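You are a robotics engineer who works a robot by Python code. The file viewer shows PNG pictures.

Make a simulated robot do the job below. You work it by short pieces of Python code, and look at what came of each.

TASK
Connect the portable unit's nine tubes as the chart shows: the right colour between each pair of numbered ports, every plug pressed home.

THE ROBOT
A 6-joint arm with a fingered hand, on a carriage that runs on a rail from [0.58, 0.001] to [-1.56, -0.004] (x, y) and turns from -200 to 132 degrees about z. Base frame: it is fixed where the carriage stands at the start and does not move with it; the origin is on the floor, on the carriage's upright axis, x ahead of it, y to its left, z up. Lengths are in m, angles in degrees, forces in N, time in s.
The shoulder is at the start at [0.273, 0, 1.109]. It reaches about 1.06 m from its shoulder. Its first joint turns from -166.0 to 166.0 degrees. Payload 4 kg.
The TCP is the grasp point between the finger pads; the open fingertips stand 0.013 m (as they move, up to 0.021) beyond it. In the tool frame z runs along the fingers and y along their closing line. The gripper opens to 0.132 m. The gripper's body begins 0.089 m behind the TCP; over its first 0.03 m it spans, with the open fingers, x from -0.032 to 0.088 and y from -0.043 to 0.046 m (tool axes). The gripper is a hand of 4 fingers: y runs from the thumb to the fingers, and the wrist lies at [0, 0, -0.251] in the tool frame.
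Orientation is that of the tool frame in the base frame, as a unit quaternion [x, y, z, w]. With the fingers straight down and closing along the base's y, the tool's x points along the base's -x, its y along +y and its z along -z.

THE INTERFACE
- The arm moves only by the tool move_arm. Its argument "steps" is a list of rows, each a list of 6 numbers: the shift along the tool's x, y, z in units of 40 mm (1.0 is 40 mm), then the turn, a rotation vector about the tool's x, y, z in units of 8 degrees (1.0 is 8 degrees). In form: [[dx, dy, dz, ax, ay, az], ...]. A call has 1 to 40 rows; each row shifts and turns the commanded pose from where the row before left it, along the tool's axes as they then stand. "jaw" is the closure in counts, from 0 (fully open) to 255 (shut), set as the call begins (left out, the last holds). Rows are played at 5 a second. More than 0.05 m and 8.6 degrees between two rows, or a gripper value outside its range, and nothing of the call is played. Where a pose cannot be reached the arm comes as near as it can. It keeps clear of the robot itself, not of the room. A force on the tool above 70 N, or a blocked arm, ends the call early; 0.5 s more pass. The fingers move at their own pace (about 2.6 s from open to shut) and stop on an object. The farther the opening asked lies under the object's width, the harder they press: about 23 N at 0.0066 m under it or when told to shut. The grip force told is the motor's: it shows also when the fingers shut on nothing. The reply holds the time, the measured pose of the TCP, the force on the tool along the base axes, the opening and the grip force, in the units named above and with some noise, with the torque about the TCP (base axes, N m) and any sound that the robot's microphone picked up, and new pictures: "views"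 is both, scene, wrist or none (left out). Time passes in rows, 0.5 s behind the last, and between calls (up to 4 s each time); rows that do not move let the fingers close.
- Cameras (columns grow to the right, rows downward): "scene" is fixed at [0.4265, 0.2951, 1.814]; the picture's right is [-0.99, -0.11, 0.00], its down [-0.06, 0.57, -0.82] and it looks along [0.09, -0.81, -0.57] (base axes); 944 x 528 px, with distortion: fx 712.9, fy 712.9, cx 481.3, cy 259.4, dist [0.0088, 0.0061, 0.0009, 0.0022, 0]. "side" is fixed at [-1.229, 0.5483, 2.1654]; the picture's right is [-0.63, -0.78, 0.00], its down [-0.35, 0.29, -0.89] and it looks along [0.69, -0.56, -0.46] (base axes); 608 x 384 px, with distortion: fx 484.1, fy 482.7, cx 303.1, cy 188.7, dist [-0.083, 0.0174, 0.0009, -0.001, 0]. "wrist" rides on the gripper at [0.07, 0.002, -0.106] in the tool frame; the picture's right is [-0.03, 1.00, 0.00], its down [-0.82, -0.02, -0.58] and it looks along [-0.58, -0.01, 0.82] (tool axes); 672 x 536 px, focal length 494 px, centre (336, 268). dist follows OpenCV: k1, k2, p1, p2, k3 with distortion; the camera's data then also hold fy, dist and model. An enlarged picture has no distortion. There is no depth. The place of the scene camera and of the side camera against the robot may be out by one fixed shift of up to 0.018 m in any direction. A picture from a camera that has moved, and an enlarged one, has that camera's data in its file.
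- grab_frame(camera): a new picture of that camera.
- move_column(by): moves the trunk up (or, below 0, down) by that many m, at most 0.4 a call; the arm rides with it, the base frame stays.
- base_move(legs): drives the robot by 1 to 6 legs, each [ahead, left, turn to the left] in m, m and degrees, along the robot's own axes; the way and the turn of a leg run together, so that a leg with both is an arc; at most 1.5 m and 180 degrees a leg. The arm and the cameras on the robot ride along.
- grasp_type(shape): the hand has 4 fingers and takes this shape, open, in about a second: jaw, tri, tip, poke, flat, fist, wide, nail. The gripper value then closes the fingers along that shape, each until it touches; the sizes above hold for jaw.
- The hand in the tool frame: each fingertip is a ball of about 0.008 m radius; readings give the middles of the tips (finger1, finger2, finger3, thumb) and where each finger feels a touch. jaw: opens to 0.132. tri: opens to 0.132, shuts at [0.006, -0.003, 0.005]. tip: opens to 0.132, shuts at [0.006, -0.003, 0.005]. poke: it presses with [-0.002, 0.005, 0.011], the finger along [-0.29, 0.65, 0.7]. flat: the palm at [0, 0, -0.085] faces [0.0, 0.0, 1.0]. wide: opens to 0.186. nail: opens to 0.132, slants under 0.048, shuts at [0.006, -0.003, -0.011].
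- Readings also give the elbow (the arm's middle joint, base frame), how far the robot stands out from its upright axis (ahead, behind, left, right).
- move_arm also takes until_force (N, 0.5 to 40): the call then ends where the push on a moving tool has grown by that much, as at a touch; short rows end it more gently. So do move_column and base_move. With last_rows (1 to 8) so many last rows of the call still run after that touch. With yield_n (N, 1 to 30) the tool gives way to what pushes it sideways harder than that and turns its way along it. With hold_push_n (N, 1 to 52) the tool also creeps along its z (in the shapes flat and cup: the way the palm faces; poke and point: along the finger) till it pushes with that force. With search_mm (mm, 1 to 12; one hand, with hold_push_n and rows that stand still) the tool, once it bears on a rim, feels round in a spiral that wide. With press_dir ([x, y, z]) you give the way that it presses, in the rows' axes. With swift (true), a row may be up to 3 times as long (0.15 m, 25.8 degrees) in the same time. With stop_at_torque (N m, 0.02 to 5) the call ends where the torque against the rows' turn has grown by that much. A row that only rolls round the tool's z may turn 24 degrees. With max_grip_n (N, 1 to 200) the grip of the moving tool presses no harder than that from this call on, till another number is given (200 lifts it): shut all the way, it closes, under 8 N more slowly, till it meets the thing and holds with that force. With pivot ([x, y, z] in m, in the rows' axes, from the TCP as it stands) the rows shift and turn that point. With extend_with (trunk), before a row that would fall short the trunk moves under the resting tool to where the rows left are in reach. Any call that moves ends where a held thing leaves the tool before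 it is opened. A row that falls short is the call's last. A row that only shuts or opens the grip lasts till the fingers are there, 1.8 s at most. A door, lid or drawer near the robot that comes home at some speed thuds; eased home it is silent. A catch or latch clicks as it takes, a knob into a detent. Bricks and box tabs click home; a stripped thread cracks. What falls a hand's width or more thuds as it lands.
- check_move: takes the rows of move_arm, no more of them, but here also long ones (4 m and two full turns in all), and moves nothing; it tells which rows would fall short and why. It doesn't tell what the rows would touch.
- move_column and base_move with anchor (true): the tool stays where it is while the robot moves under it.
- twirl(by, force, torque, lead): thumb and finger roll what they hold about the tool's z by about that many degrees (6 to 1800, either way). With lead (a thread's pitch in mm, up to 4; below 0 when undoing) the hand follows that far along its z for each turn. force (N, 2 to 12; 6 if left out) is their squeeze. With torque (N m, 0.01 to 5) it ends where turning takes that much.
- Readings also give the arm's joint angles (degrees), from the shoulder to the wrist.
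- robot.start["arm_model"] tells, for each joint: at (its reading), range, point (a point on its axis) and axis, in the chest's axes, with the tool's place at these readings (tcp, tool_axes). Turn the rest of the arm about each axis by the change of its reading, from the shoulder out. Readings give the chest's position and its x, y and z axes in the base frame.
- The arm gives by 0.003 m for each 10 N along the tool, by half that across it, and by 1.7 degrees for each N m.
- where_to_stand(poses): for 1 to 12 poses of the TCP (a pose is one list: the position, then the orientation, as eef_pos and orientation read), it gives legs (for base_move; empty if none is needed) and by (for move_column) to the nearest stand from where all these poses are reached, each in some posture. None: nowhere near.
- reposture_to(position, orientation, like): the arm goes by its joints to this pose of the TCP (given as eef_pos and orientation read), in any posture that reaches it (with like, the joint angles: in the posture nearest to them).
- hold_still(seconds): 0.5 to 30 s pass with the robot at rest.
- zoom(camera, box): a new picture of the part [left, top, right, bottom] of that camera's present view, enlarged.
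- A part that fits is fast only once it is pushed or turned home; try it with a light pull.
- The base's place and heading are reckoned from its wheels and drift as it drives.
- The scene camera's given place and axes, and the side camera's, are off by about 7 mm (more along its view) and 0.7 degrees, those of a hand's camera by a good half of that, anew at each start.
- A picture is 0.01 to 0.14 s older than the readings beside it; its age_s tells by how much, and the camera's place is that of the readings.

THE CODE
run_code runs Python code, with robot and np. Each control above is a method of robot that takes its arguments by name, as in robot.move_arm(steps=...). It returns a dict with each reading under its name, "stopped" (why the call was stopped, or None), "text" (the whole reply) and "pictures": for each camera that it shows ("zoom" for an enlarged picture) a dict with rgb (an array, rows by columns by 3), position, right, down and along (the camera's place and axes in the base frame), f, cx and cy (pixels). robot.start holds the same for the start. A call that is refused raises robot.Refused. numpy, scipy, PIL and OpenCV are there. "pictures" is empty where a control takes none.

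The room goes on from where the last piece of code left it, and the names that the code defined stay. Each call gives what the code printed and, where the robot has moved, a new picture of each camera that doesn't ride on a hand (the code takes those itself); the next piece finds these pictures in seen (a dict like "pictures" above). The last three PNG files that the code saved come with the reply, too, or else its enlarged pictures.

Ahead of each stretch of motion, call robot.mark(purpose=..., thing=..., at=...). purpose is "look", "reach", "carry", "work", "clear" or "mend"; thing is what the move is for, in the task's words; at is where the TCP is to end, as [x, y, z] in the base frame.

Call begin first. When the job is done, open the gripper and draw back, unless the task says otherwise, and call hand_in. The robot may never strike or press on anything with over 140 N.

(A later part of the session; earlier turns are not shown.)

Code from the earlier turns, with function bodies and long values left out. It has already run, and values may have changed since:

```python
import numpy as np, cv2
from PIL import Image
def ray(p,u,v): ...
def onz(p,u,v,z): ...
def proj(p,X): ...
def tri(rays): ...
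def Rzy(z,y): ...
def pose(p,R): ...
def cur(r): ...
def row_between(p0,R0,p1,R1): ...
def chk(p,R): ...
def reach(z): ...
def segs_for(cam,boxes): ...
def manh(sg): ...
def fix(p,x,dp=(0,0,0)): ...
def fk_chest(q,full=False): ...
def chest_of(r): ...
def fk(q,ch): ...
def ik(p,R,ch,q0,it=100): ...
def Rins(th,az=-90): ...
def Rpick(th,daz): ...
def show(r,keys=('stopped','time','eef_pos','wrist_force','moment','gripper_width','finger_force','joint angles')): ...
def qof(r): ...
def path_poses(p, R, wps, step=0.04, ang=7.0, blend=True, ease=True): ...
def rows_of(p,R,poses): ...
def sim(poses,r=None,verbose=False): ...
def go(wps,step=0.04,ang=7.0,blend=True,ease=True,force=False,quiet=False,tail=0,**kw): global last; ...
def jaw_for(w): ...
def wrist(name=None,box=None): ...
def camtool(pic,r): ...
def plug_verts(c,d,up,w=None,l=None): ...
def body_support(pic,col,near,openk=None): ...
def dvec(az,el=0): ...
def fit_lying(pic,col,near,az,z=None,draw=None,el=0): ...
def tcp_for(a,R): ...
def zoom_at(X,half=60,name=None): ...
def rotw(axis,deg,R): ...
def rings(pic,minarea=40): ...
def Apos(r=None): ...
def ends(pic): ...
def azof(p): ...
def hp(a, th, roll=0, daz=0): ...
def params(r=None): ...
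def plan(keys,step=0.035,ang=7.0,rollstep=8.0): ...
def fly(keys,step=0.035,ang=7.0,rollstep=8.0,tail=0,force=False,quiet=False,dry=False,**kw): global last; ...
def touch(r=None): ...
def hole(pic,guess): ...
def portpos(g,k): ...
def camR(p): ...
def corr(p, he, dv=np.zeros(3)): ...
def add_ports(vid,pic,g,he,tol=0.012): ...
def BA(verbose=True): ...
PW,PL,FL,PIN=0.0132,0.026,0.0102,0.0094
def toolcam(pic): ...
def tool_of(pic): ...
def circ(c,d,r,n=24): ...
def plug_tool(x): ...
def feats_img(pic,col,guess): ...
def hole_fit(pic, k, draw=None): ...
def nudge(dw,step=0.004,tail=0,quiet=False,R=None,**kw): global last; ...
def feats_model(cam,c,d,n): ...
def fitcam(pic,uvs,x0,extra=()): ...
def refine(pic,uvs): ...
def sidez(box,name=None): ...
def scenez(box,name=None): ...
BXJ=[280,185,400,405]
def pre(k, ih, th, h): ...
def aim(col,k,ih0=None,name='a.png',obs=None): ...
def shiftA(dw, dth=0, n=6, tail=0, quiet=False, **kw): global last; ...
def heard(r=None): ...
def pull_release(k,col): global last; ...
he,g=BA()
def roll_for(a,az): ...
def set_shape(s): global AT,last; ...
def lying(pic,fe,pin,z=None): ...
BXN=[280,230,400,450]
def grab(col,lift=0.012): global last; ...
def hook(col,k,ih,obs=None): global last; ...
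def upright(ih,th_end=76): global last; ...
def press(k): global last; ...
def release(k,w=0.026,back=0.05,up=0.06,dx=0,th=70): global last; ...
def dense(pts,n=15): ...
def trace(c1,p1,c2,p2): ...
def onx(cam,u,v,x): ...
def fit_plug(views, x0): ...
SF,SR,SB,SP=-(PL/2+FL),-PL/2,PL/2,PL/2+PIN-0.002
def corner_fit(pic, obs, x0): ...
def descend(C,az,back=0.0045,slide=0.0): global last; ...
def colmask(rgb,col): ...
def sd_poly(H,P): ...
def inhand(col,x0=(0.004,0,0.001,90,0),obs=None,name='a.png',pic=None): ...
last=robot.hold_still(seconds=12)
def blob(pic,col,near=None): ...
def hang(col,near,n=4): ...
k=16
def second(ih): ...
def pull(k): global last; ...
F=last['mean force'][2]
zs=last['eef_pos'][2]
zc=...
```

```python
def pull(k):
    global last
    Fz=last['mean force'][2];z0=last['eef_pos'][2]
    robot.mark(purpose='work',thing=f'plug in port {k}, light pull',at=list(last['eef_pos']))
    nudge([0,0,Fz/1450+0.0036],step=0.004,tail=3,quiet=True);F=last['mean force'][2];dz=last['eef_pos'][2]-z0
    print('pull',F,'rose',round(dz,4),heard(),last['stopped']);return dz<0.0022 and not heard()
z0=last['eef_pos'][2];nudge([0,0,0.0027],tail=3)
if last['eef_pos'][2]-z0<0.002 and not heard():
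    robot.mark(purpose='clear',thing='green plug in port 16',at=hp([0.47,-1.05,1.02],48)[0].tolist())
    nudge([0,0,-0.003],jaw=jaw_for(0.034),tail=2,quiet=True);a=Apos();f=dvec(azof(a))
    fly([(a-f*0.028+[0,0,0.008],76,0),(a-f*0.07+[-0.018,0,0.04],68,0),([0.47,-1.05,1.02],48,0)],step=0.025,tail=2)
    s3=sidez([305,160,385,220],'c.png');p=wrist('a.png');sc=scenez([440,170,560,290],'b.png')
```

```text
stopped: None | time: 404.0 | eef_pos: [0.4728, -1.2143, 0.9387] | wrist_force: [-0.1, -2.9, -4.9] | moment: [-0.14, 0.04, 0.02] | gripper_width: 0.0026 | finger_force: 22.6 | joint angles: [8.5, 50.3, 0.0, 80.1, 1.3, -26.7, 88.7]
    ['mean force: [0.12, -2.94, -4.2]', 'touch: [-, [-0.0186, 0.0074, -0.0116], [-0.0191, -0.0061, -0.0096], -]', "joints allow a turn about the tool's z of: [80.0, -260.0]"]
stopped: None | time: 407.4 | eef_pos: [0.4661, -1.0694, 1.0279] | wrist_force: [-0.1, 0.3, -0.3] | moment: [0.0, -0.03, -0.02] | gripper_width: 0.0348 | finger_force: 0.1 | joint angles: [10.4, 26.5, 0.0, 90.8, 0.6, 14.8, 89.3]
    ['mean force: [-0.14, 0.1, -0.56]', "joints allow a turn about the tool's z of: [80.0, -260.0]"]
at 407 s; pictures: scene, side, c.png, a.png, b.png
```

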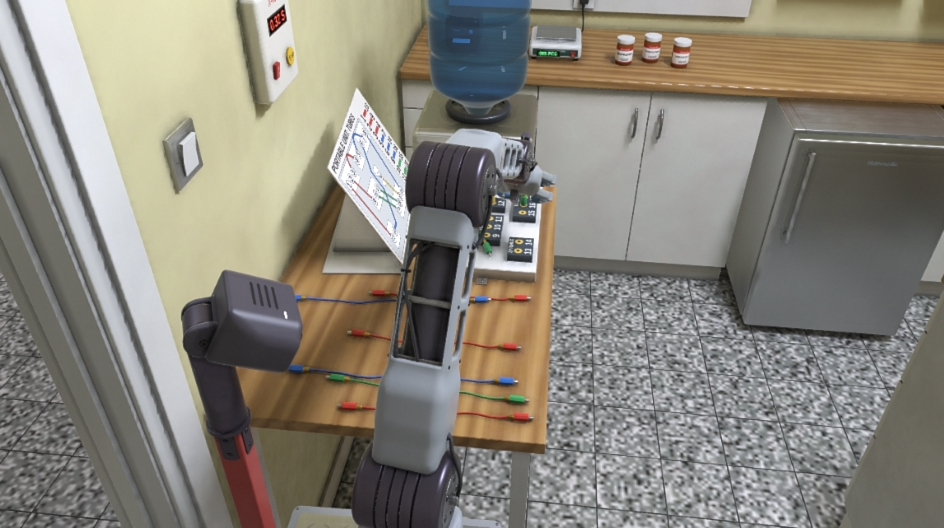

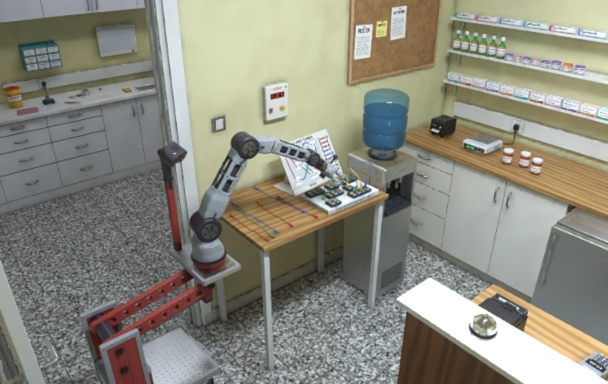

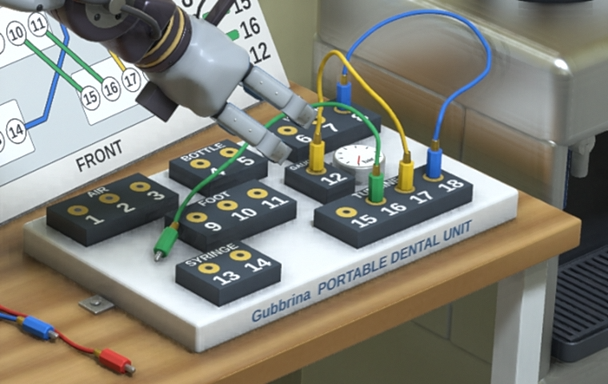

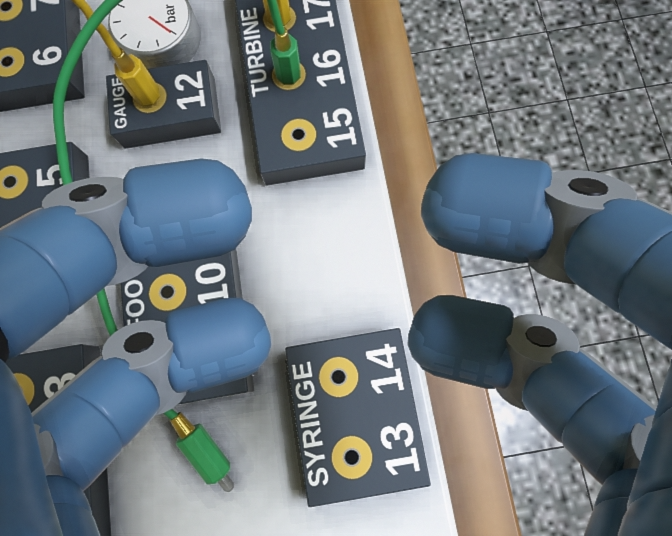

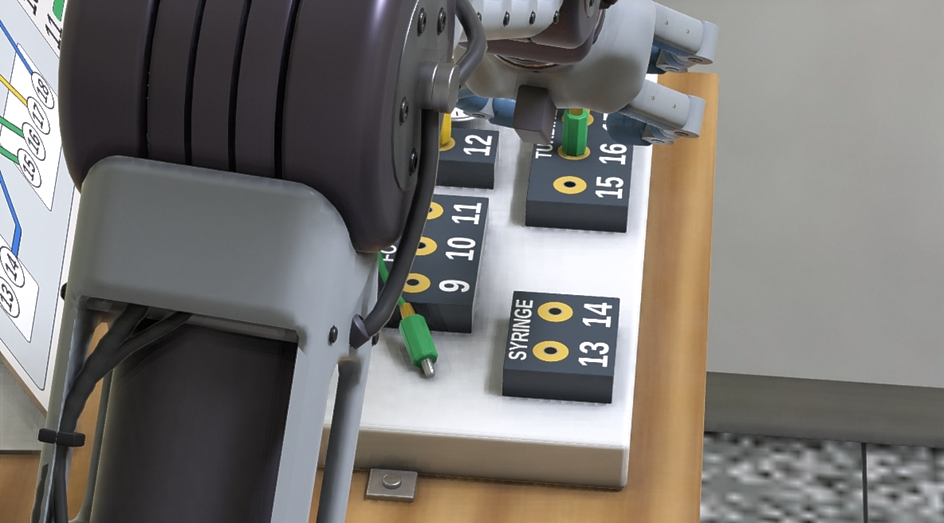

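```python
pz=wrist('a.png',[140,395,265,500]);s4=sidez([316,186,336,204],'c.png');sc=scenez([470,230,505,262],'b.png')
```

```text
at 407 s; pictures: a.png, c.png, b.png
```

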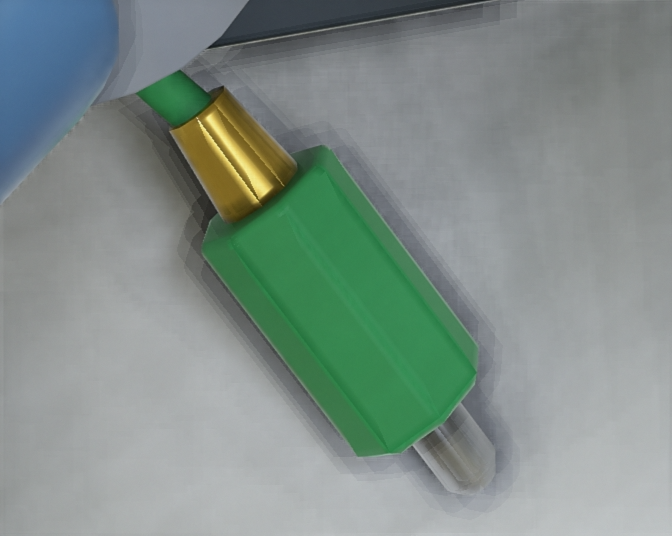

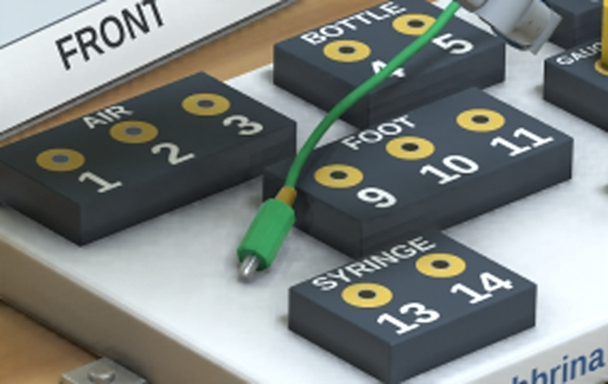

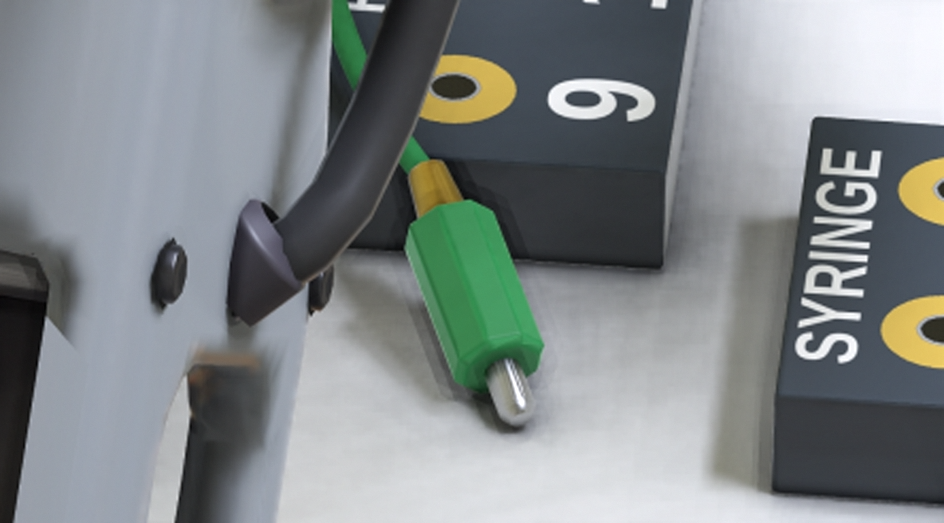

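```python
SP=PL/2+PIN-0.0028
c,d=fit_plug([(corr(pz,he),{SF:(197,108),SR:(263,192),SB:(420,412),SP:(467,465)},3),(s4,{SF:(289,190),SB:(254,254),SP:(246,272)},4),(sc,{SF:(427,170),SB:(500,366),SP:(517,406)},5)],[0.545,-1.014,0.9,112,25])
cp=corr(p,he)
def curve3(camA,ptsA,camB,polyB):
    ts=np.concatenate([np.linspace(polyB[i],polyB[i+1],12) for i in range(len(polyB)-1)])
    for w in ptsA:
        best=min((tri([ray(camA,*w),ray(camB,*q)]) for q in ts),key=lambda t:t[1][0]);print(w,best)
curve3(cp,[(170,412),(112,335),(102,292),(66,178),(59,110),(72,55)],s3,np.array([(176,223),(182,207),(195,190),(220,170),(245,148),(280,120),(310,106),(340,104),(368,118),(379,145)],float))
```

```text
centre [ 0.5422 -1.0158  0.8989] az,pitch [114.7  20.1] res [ 0.  -0.5 -0.3  0.7  1.4 -0.2 -0.9  0.1  0.5  0.1 -0.3  1.2  0.  -0.2 -0.2 -0.2  0.   0.1 -0.6 -0.7]
(170, 412) (array([ 0.5541, -1.0377,  0.9053]), [0.0, 0.0])
(112, 335) (array([ 0.5743, -1.0765,  0.9156]), [0.0002, 0.0002])
(102, 292) (array([ 0.5736, -1.0956,  0.9239]), [0.0001, 0.0001])
(66, 178) (array([ 0.5814, -1.1478,  0.9361]), [0.0005, 0.0005])
(59, 110) (array([ 0.5747, -1.1721,  0.9516]), [0.0006, 0.0006])
(72, 55) (array([ 0.5601, -1.1876,  0.9659]), [0.0004, 0.0004])
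at 407 s; pictures: none, as the robot has not moved
```

```python
set_shape('jaw')
def reach2(c,d,hp_,haz,via=(),back=0.0042,up=0.0,thing='second plug'):
    A=c-d*back+[0,0,up];R=Rpick(90+hp_,haz)
    robot.mark(purpose='reach',thing=thing,at=tcp_for(A,R).tolist())
    go(list(via)+[(tcp_for(A-R[:,2]*0.055,R),R),(tcp_for(A-R[:,2]*0.012,R),R)],step=0.025,tail=1,jaw=jaw_for(0.024),quiet=True)
    e=(A-R[:,2]*0.012)-Apos();print('err',e.round(4))
    nudge(R[:,2]*0.012+e*0.6,step=0.005,tail=2,until_force=4);print(Apos(),A)
reach2(c,d,26,111,thing='green tube, second plug')
ih=inhand('g',x0=(0.004,0,0.0,96,-4),name='a.png');p=wrist('b.png')
```

```text
err [-0.0006 -0.      0.0002]
stopped: stopped in row 5: the force on the tool changed by as much as was asked; the commanded pose now lies on the row's line, as far along as the tool got | time: 412.2 | eef_pos: [0.5484, -1.0325, 0.9145] | wrist_force: [0.1, -0.1, 1.3] | moment: [-0.01, -0.01, -0.01] | gripper_width: 0.0224 | finger_force: 0.0 | joint angles: [8.4, 34.9, 0.0, 85.5, 19.2, 37.7, 49.6]
    ['mean force: [-1.64, 1.04, 4.65]', 'touch: [[0.0143, 0.0189, 0.0145], -, -, -]', "joints allow a turn about the tool's z of: [120.0, -220.0]", "stopped in row 5: the force on the tool changed by as much as was asked; the commanded pose now lies on the row's line, as far along as the tool got"]
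[ 0.5435 -1.0195  0.9019] [ 0.5438 -1.0194  0.9003]
in hand [ 0.0046 -0.0005  0.0004 92.6962  3.7911 -1.9719] inliers 0.94
at 412 s; pictures: scene, side, a.png, b.png
```

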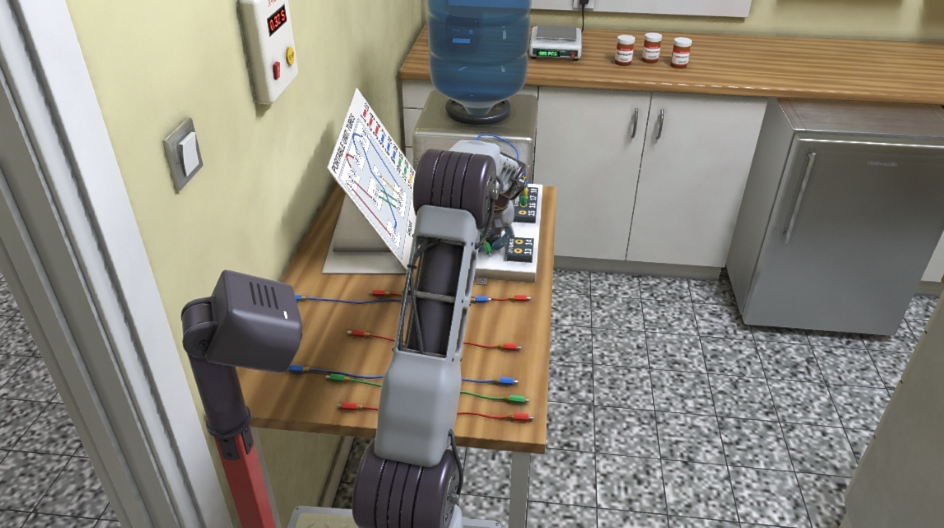

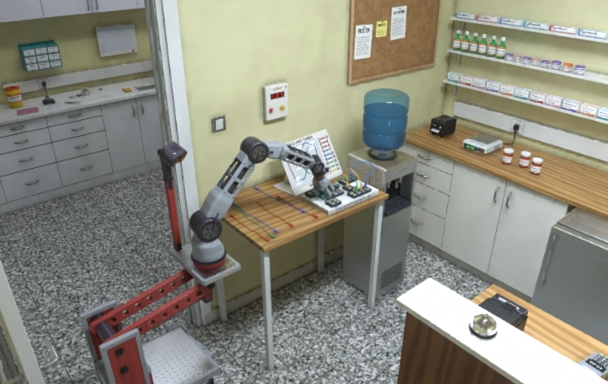

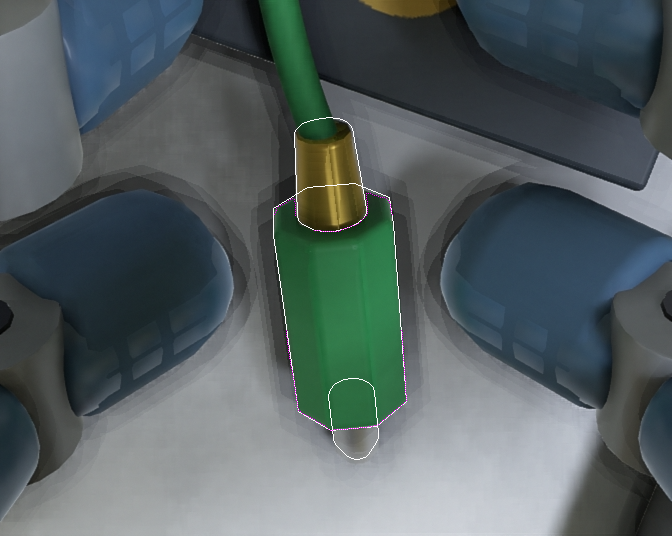

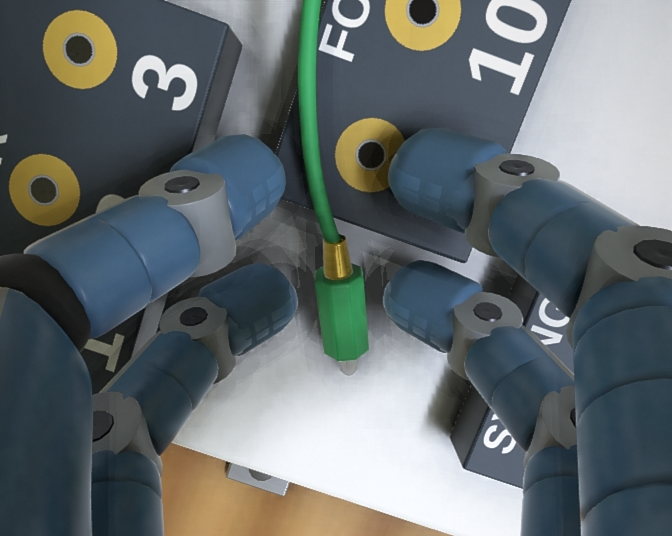

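```python
shiftA([0,0,-0.0008],dth=3,n=1,tail=0,quiet=True)
last=robot.move_arm(steps=[[0]*6]*4,jaw=255);show(last)
robot.mark(purpose='carry',thing='green tube, second plug',at=(np.array(last['eef_pos'])+[0,0,0.02]).tolist())
nudge([0,-0.002,0.02],step=0.007,tail=1)
print(last['fingertips'])
ih=inhand('g',x0=(0.004,0,0.001,96,0),name='a.png');p=wrist('b.png')
```

```text
stopped: None | time: 414.7 | eef_pos: [0.5479, -1.0302, 0.9146] | wrist_force: [-0.2, 0.1, 0.9] | moment: [0.01, 0.01, 0.02] | gripper_width: 0.0001 | finger_force: 16.3 | joint angles: [8.9, 33.9, 0.0, 88.3, 23.9, 34.0, 44.9]
    ['mean force: [0.12, 0.24, 0.97]', 'touch: [-, [-0.0185, 0.0068, 0.0058], [-0.0193, -0.0058, 0.0049], -]', "joints allow a turn about the tool's z of: [120.0, -210.0]"]
stopped: None | time: 415.8 | eef_pos: [0.5498, -1.0346, 0.9342] | wrist_force: [-0.9, -0.6, -1.4] | moment: [-0.02, 0.01, 0.01] | gripper_width: 0.0001 | finger_force: 9.6 | joint angles: [8.8, 33.0, 0.0, 86.6, 22.3, 36.4, 46.8]
    ['touch: [-, [-0.0176, 0.0067, 0.0044], [-0.0193, -0.0071, 0.005], -]', "joints allow a turn about the tool's z of: [120.0, -220.0]"]
[[0.0187, 0.0057, 0.0057], [-0.019, 0.0112, 0.0052], [-0.0175, -0.0112, 0.0048], [0.0187, -0.0018, 0.005]]
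in hand [ 0.005  -0.0006 -0.0003 98.6561 -4.7121 -1.9088] inliers 0.95
at 416 s; pictures: scene, side, a.png, b.png
```

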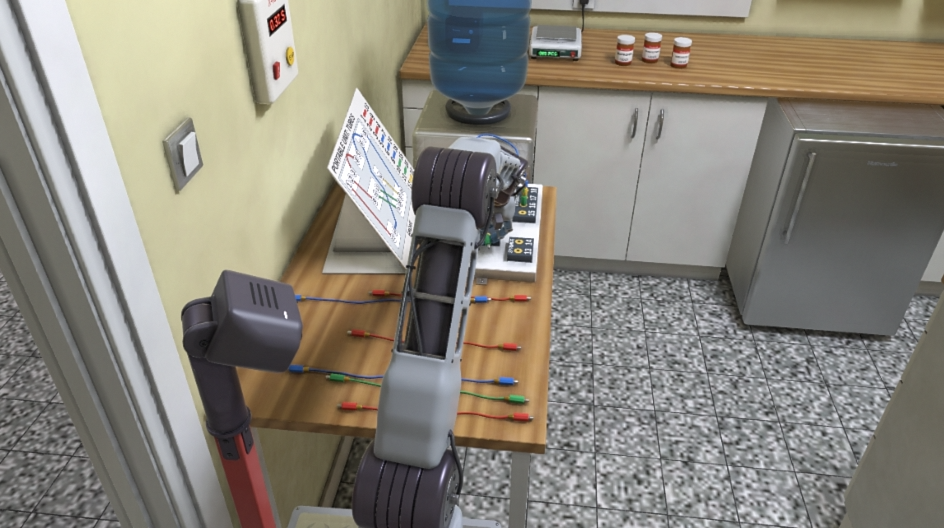

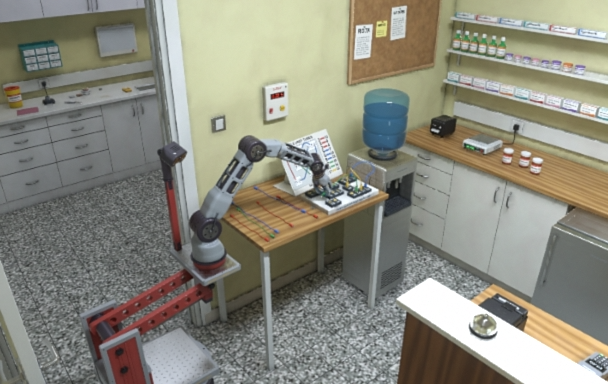

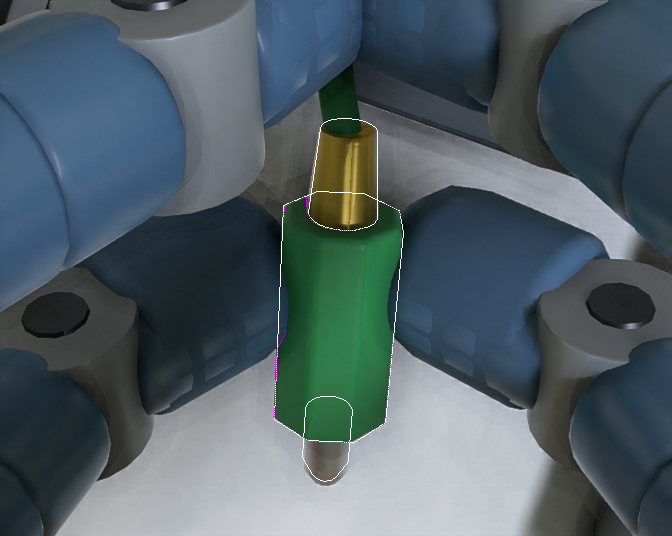

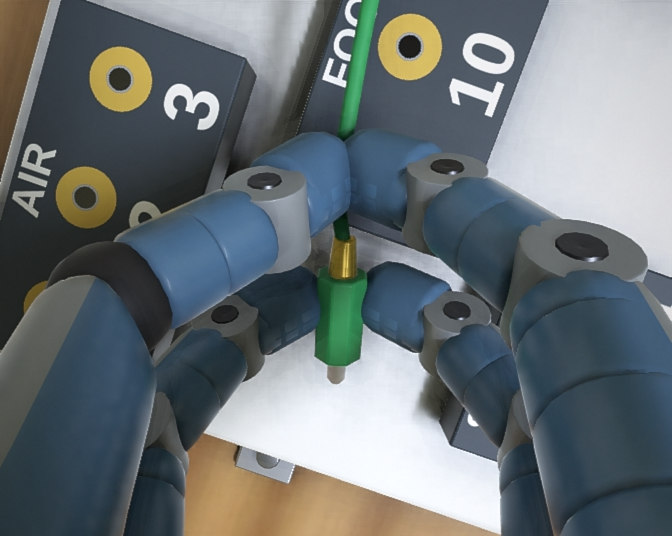

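```python
k=11;TH=83;apre=pre(k,ih,TH,0.013);print(apre)
robot.mark(purpose='carry',thing='green plug to port 11',at=hp(apre,TH)[0].tolist())
fly([([0.54,-1.05,0.98],45,-10),([0.535,-1.125,1.025],72,0),(apre+[-0.002,-0.006,0.035],TH,0),(apre,TH,0)],step=0.025,tail=2,jaw=255)
s3=sidez([305,155,385,215],'c.png');p=wrist('b.png')
ih=aim('g',k,ih)
```

```text
[ 0.5468 -1.1374  0.946 ]
stopped: None | time: 419.1 | eef_pos: [0.5457, -1.1341, 0.9651] | wrist_force: [-0.1, 0.6, 0.4] | moment: [0.01, 0.02, 0.0] | gripper_width: 0.0001 | finger_force: 16.4 | joint angles: [4.3, 40.9, 0.0, 100.9, 0.0, -45.0, 90.0]
    ['mean force: [-0.21, 0.15, -0.28]', 'touch: [-, [-0.0169, 0.0075, 0.005], [-0.0186, -0.0054, 0.005], -]', "joints allow a turn about the tool's z of: [80.0, -260.0]"]
in hand [  0.0053  -0.0004   0.0001 101.3249  -3.6199  -1.7135] inliers 0.92
hole [ 0.5505 -1.1298  0.9068] r 0.00912 64 grid [ 0.5499 -1.1299  0.9068] | tip [ 0.5481 -1.1269  0.9201] dir [ 0.0767  0.3082 -0.9483] | hole-tip [ 0.0024 -0.0029 -0.0133] | pose [ 0.5457 -1.1323  0.9649]
at 419 s; pictures: scene, side, c.png, b.png, a.png
```

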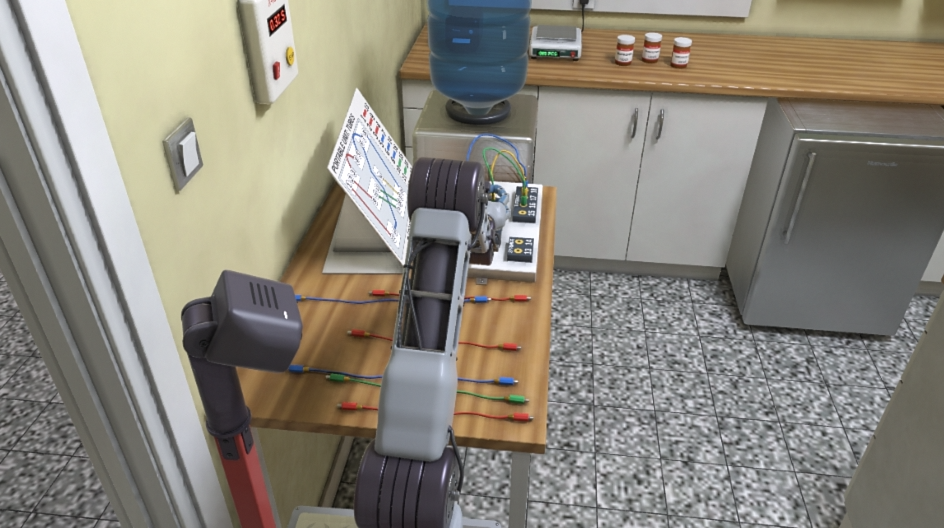

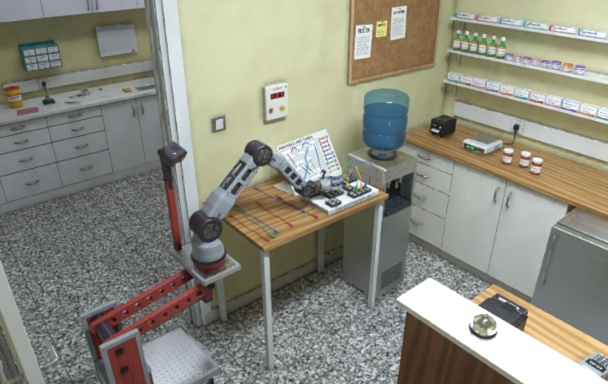

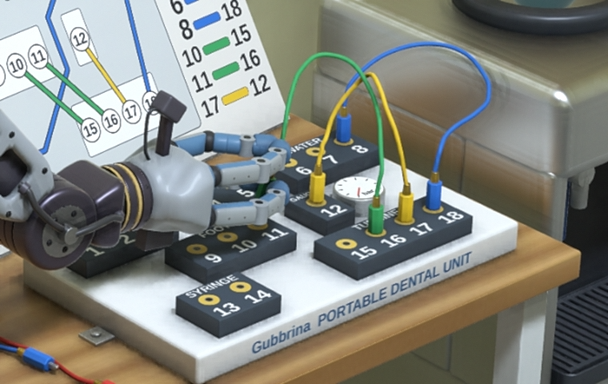

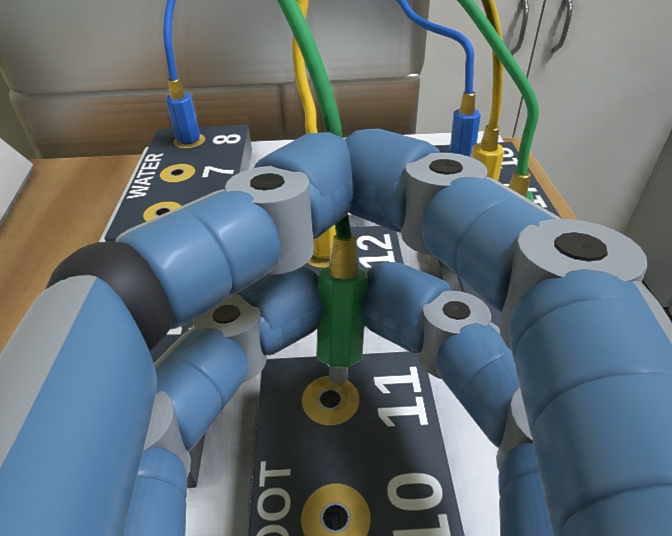

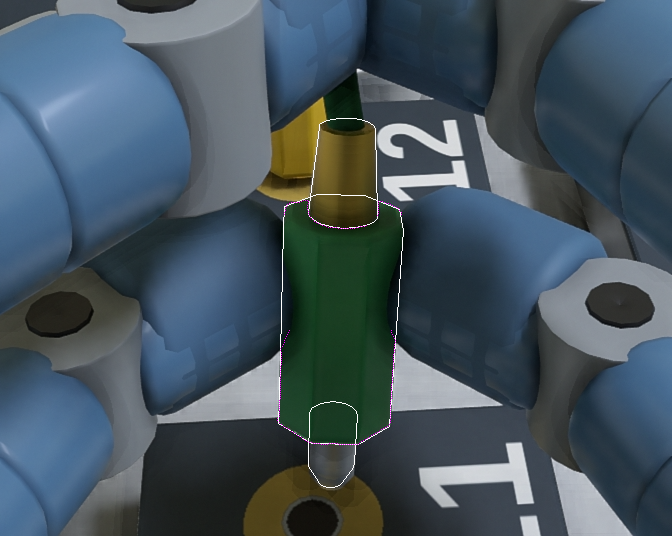

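```python
ih=hook('g',k,ih)
print('depth',ih['hole'][2]-ih['tipw'][2])
Image.open('a.png').save('b.png')
if ih['hole'][2]-ih['tipw'][2]>0.001:
    upright(ih,th_end=78)
    ih=aim('g',k,dict(x=np.r_[ih['x'][:3],80,0]))
```

```text
in hand [  0.0048  -0.      -0.0006 101.8954  -2.8148  -1.5278] inliers 0.85
hole [ 0.5489 -1.131   0.9068] r 0.00906 63 grid [ 0.5499 -1.1299  0.9068] | tip [ 0.548  -1.132   0.9111] dir [ 0.0633  0.3191 -0.9456] | hole-tip [ 0.0008  0.001  -0.0043] | pose [ 0.5464 -1.1383  0.955 ]
stopped: stopped in row 7: the force on the tool changed by as much as was asked; the commanded pose now lies on the row's line, as far along as the tool got | time: 423.6 | eef_pos: [0.5484, -1.138, 0.9496] | wrist_force: [-0.6, -0.3, 1.2] | moment: [-0.06, 0.01, -0.01] | gripper_width: 0.0001 | finger_force: 21.4 | joint angles: [3.9, 42.9, 0.0, 100.2, 0.5, -46.2, 89.7]
    ['touch: [-, [-0.0186, 0.006, 0.0051], [-0.0186, -0.0052, 0.0051], -]', "joints allow a turn about the tool's z of: [80.0, -260.0]", "stopped in row 7: the force on the tool changed by as much as was asked; the commanded pose now lies on the row's line, as far along as the tool got"]
in hand [  0.0044  -0.      -0.0009 100.864   -2.6614  -0.4702] inliers 0.7
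hole [ 0.5499 -1.1322  0.9068] r 0.00913 54 grid [ 0.5499 -1.1299  0.9068] | tip [ 0.5499 -1.133   0.9053] dir [ 0.0595  0.301  -0.9519] | hole-tip [0.0001 0.0007 0.0015] | pose [ 0.5484 -1.1389  0.9491]
depth 0.0014801374790489596
stopped: None | time: 427.0 | eef_pos: [0.5501, -1.1296, 0.9497] | wrist_force: [-0.4, -1.9, 1.0] | moment: [-0.06, 0.02, -0.02] | gripper_width: 0.0062 | finger_force: 0.0 | joint angles: [3.8, 40.4, 0.0, 100.9, 0.7, -39.9, 89.4]
    ['mean force: [-0.25, -1.84, 0.96]', 'touch: [-, [-0.0178, 0.0077, 0.0063], [-0.0181, -0.0064, 0.0056], -]', "joints allow a turn about the tool's z of: [80.0, -260.0]"]
[[0.0181, 0.0114, 0.0052], [-0.0188, 0.012, 0.0057], [-0.018, -0.0119, 0.0048], [0.0188, -0.0108, 0.0051]]
in hand [ 0.0036 -0.0007  0.002  84.0195 -0.5063  0.4271] inliers 0.88
hole [ 0.5508 -1.1307  0.9068] r 0.00909 48 grid [ 0.5499 -1.1299  0.9068] | tip [ 0.5509 -1.1317  0.9046] dir [ 0.0096  0.0931 -0.9955] | hole-tip [-0.0001  0.001   0.0022] | pose [ 0.5502 -1.1306  0.9493]
at 427 s; pictures: scene, side, b.png, a.png
```

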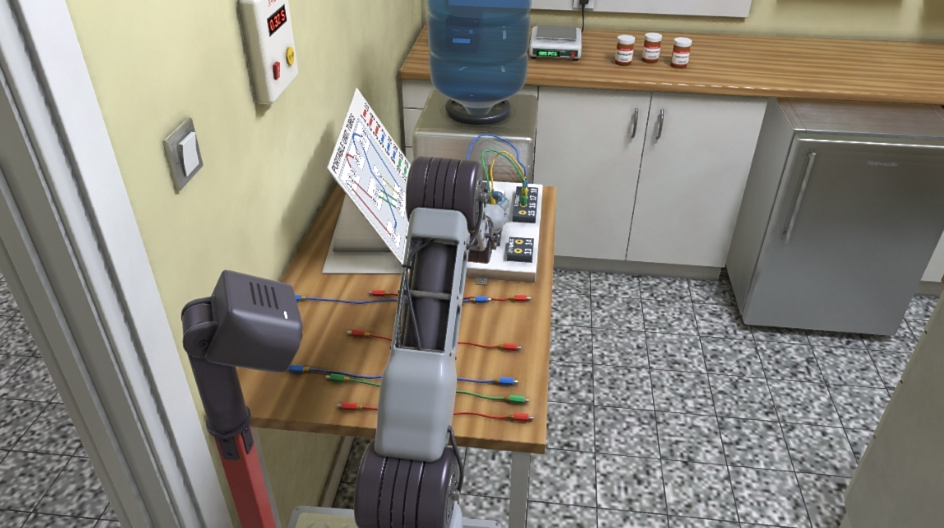

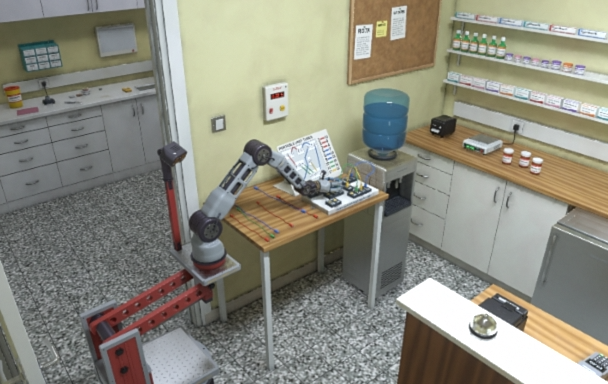

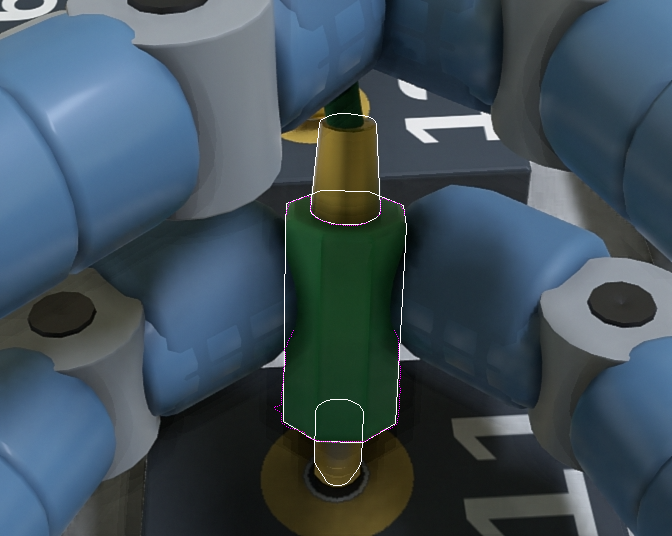

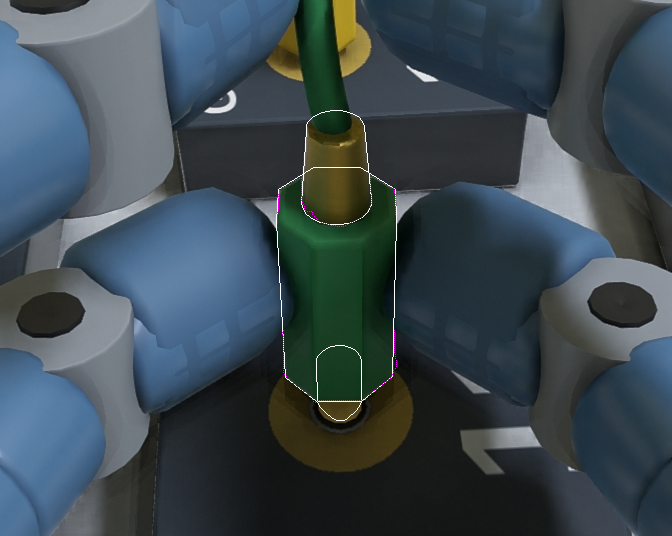

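```python
def second(ih,gain=0.75):
    L=PL/2+PIN+ih['x'][0];dw=ih['dw'];back=np.array([dw[0],dw[1],0])*L*gain
    if np.linalg.norm(back)>0.0009: shiftA(back+[0,0,-0.0006],n=3,tail=2)
second(ih)
robot.mark(purpose='work',thing='green plug into port 11',at=(np.array(last['eef_pos'])-[0,0,0.009]).tolist())
ok=press(k)
if ok: ok=pull(k)
```

```text
stopped: None | time: 428.3 | eef_pos: [0.5513, -1.1286, 0.95] | wrist_force: [0.0, 0.4, 2.9] | moment: [-0.04, -0.01, -0.02] | gripper_width: 0.006 | finger_force: 0.0 | joint angles: [3.8, 40.3, 0.0, 101.2, 0.7, -40.1, 89.3]
    ['mean force: [-0.78, -0.76, 2.14]', 'touch: [-, [-0.0177, 0.007, 0.0042], [-0.0181, -0.0058, 0.0055], -]', "joints allow a turn about the tool's z of: [80.0, -260.0]"]
stopped: None | time: 432.4 | eef_pos: [0.5509, -1.1289, 0.9406] | wrist_force: [-0.8, 2.1, 16.0] | moment: [-0.01, 0.07, 0.03] | gripper_width: 0.0 | finger_force: 22.9 | joint angles: [3.7, 41.5, 0.0, 101.3, 0.8, -41.8, 89.3]
    ['mean force: [0.56, 1.73, 16.0]', 'touch: [-, [-0.0184, 0.008, 0.0049], [-0.0187, -0.0056, 0.0051], -]', "joints allow a turn about the tool's z of: [80.0, -260.0]", 'heard: snap']
went 0.0089 snap True
pull -2.88 rose 0.0045 [] None
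at 434 s; pictures: scene, side, a.png
```

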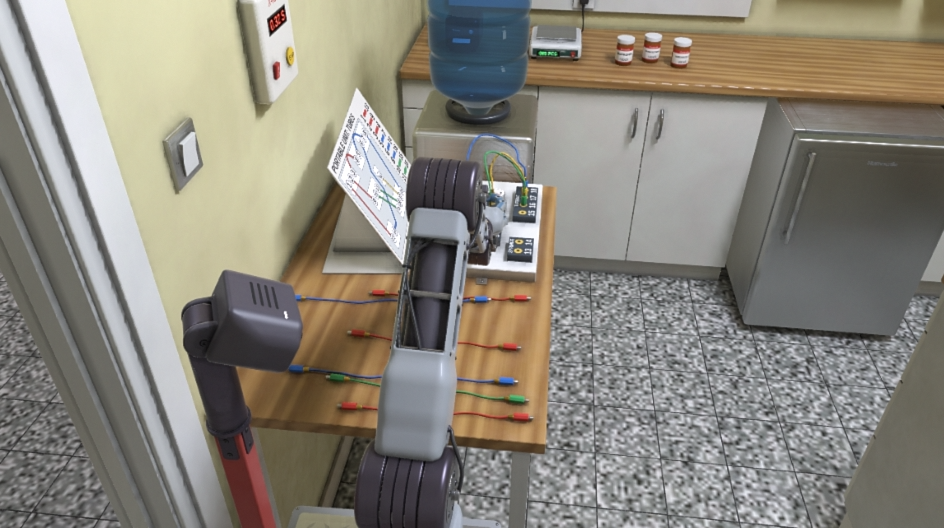

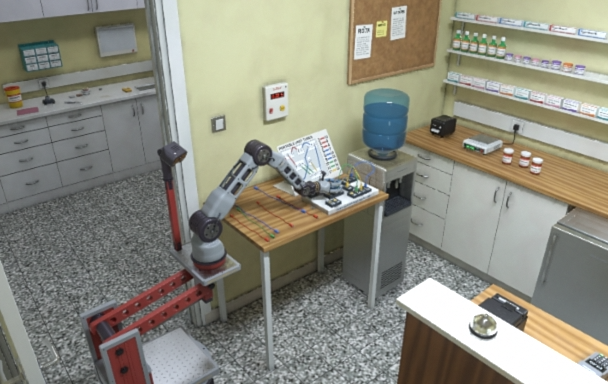

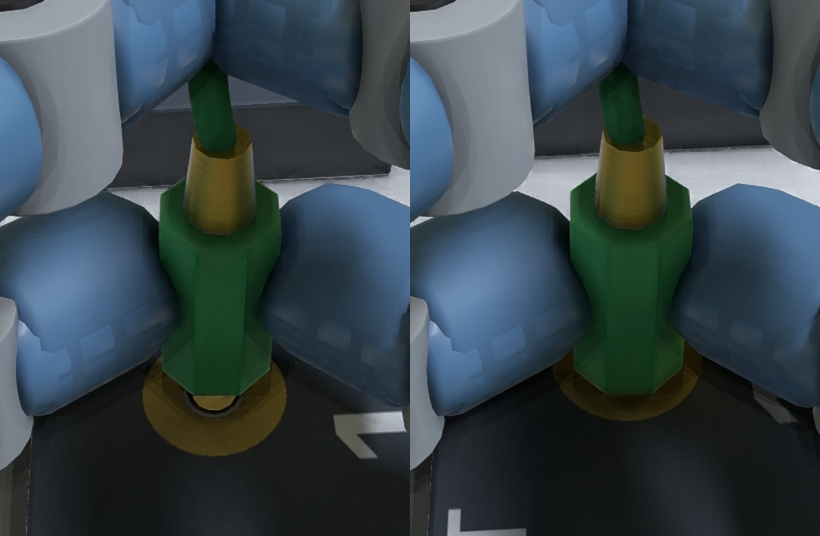

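```python
ih=aim('g',k,dict(x=np.r_[0.006,0,0.002,80,0]));print(last['finger_force'],touch());s4=sidez([325,175,355,200],'c.png')
```

```text
in hand [ 0.0046  0.0007  0.0019 79.4447 -1.7107 -0.8044] inliers 0.82
hole [ 0.5501 -1.1321  0.9068] r 0.00917 34 grid [ 0.5499 -1.1299  0.9068] | tip [ 0.5502 -1.1327  0.8992] dir [ 0.0273  0.0168 -0.9994] | hole-tip [-0.0001  0.0007  0.0076] | pose [ 0.5503 -1.1298  0.9449]
22.8 ['touch: [-, [-0.0181, 0.0075, 0.0053], [-0.019, -0.0047, 0.0051], -]']
at 434 s; pictures: a.png, c.png
```

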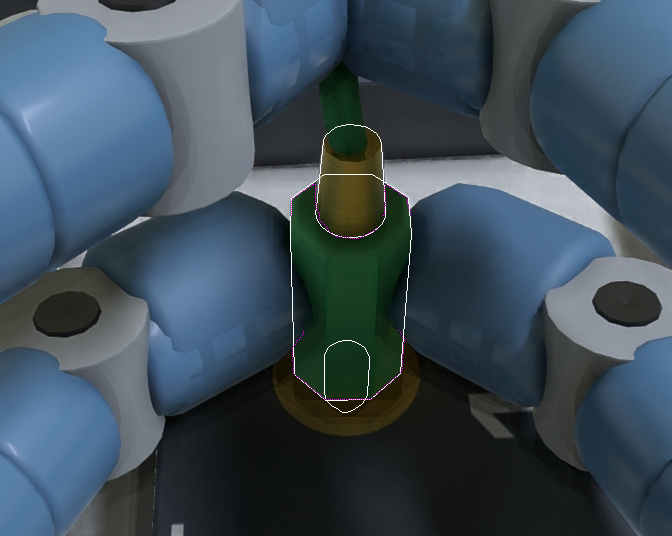

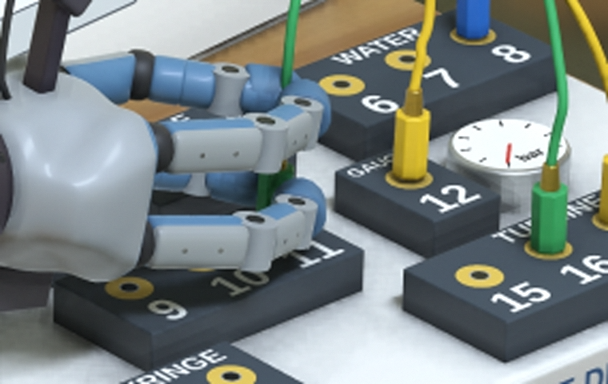

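```python
robot.mark(purpose='mend',thing='green plug into port 11',at=(np.array(last['eef_pos'])-[0,0,0.004]).tolist())
nudge([0,0,-0.0148],step=0.0025,tail=3,until_force=22);z1=wrist(None,BXJ);F1=last['mean force'][2];zs=last['eef_pos'][2]
robot.mark(purpose='work',thing='green plug in port 11, light pull',at=list(last['eef_pos']))
nudge([0,0,F1/1900+0.0015],step=0.003,tail=3);z2=wrist(None,BXJ)
print(F1,last['mean force'],last['eef_pos'][2]-zs)
Image.fromarray(np.concatenate([q['rgb'][:,130:540] for q in(z1,z2)],1)).save('a.png')
```

```text
stopped: None | time: 435.9 | eef_pos: [0.551, -1.1293, 0.9407] | wrist_force: [0.1, 2.2, 12.9] | moment: [0.08, 0.04, -0.02] | gripper_width: 0.0 | finger_force: 23.1 | joint angles: [3.8, 41.5, 0.0, 101.3, 0.8, -41.8, 89.3]
    ['mean force: [0.57, 1.64, 12.07]', 'touch: [-, [-0.0184, 0.0085, 0.0042], [-0.0198, -0.0046, 0.0046], -]', "joints allow a turn about the tool's z of: [80.0, -260.0]"]
stopped: None | time: 437.2 | eef_pos: [0.551, -1.129, 0.9412] | wrist_force: [0.4, -0.4, 3.1] | moment: [-0.03, -0.01, 0.0] | gripper_width: 0.0 | finger_force: 22.6 | joint angles: [3.8, 41.1, 0.0, 101.3, 0.7, -41.0, 89.3]
    ['mean force: [0.31, 0.39, 2.04]', 'touch: [-, [-0.0177, 0.0082, 0.006], [-0.0193, -0.0056, 0.0061], -]', "joints allow a turn about the tool's z of: [80.0, -260.0]"]
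12.07 [0.31, 0.39, 2.04] 0.000500000000000056
at 437 s; pictures: scene, side, a.png
```

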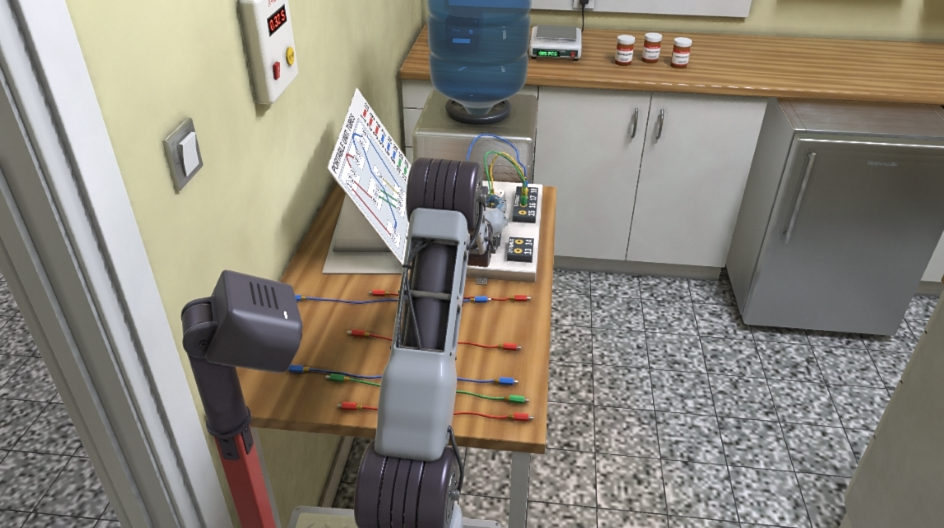

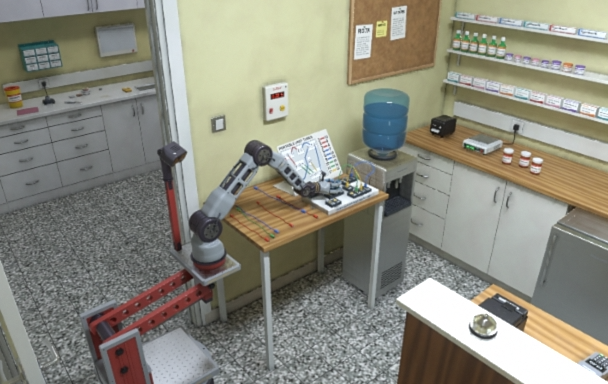

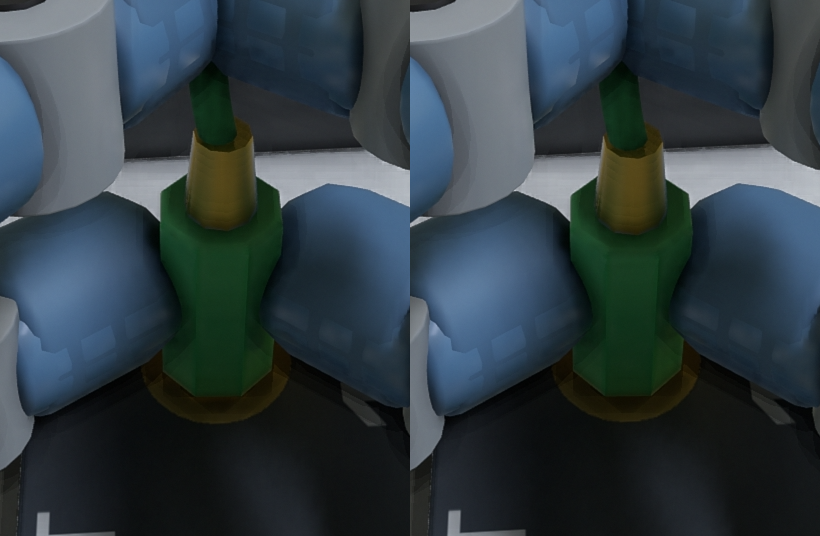

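```python
def pull(k,first=True):
    global last
    z0=last['eef_pos'][2];robot.mark(purpose='work',thing=f'plug in port {k}, light pull',at=list(last['eef_pos']))
    if first: nudge([0,0,last['mean force'][2]/1550],step=0.004,tail=3,quiet=True)
    F0=last['mean force'][2];s=min(0.0045,(F0+2.2)/1450)
    if s>0.0004: nudge([0,0,s],step=0.003,tail=3,quiet=True)
    F=last['mean force'][2];dz=last['eef_pos'][2]-z0
    print('pull',F0,F,'rose',round(dz,4),heard(),last['stopped']);return dz<0.0018 and not heard()
if pull(11,first=False):
    release(11,w=0.03,back=0.10,up=0.085,dx=-0.005,th=58)
    s3=sidez([305,155,385,215],'c.png');sc=scenez([280,270,560,440],'b.png');p=wrist('a.png')
```

```text
pull 2.04 -0.36 rose 0.002 [] None
at 439 s; pictures: scene, side
```

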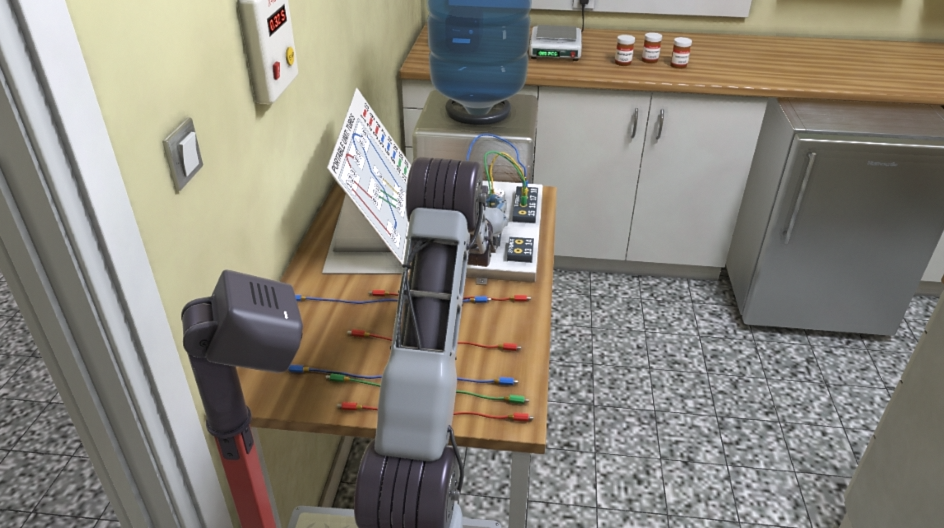

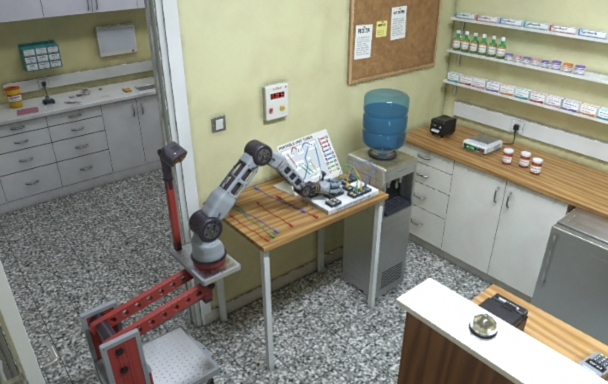

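```python
z3=wrist(None,BXJ)
Image.fromarray(np.concatenate([q['rgb'][100:470,200:480] for q in(z1,z2,z3)],1)).resize((1260,555)).save('a.png')
ih=aim('g',k,dict(x=np.r_[0.004,0,0.002,80,0]),name=None)
for q in (z1,z2,z3):
    i2=inhand('g',x0=ih['x'],pic=q,name=None);c_,r_,n_=hole_fit(q,11);pp,R=tool_of(q);print(pp,(pp+R@i2['tip']),c_)
```

```text
in hand [ 0.0046  0.0006  0.002  78.4864 -1.9467 -0.8268] inliers 0.84
hole [ 0.5496 -1.132   0.9068] r 0.0091 16 grid [ 0.5499 -1.1299  0.9068] | tip [ 0.5498 -1.133   0.8971] dir [ 0.0308 -0.0017 -0.9995] | hole-tip [-0.0002  0.001   0.0097] | pose [ 0.5498 -1.1295  0.9427]
in hand [ 0.0033  0.0007  0.0017 80.3405 -1.9066 -1.3176] inliers 0.84
[ 0.5495 -1.1307  0.9401] [ 0.5494 -1.1336  0.8957] None
in hand [ 0.004   0.0006  0.002  79.1977 -1.8288 -1.1631] inliers 0.84
[ 0.5493 -1.1291  0.9417] [ 0.5492 -1.1323  0.8966] None
in hand [ 0.0047  0.0006  0.002  78.4764 -1.9007 -0.5841] inliers 0.83
[ 0.5498 -1.1295  0.9427] [ 0.5498 -1.133   0.897 ] None
at 439 s; pictures: a.png
```

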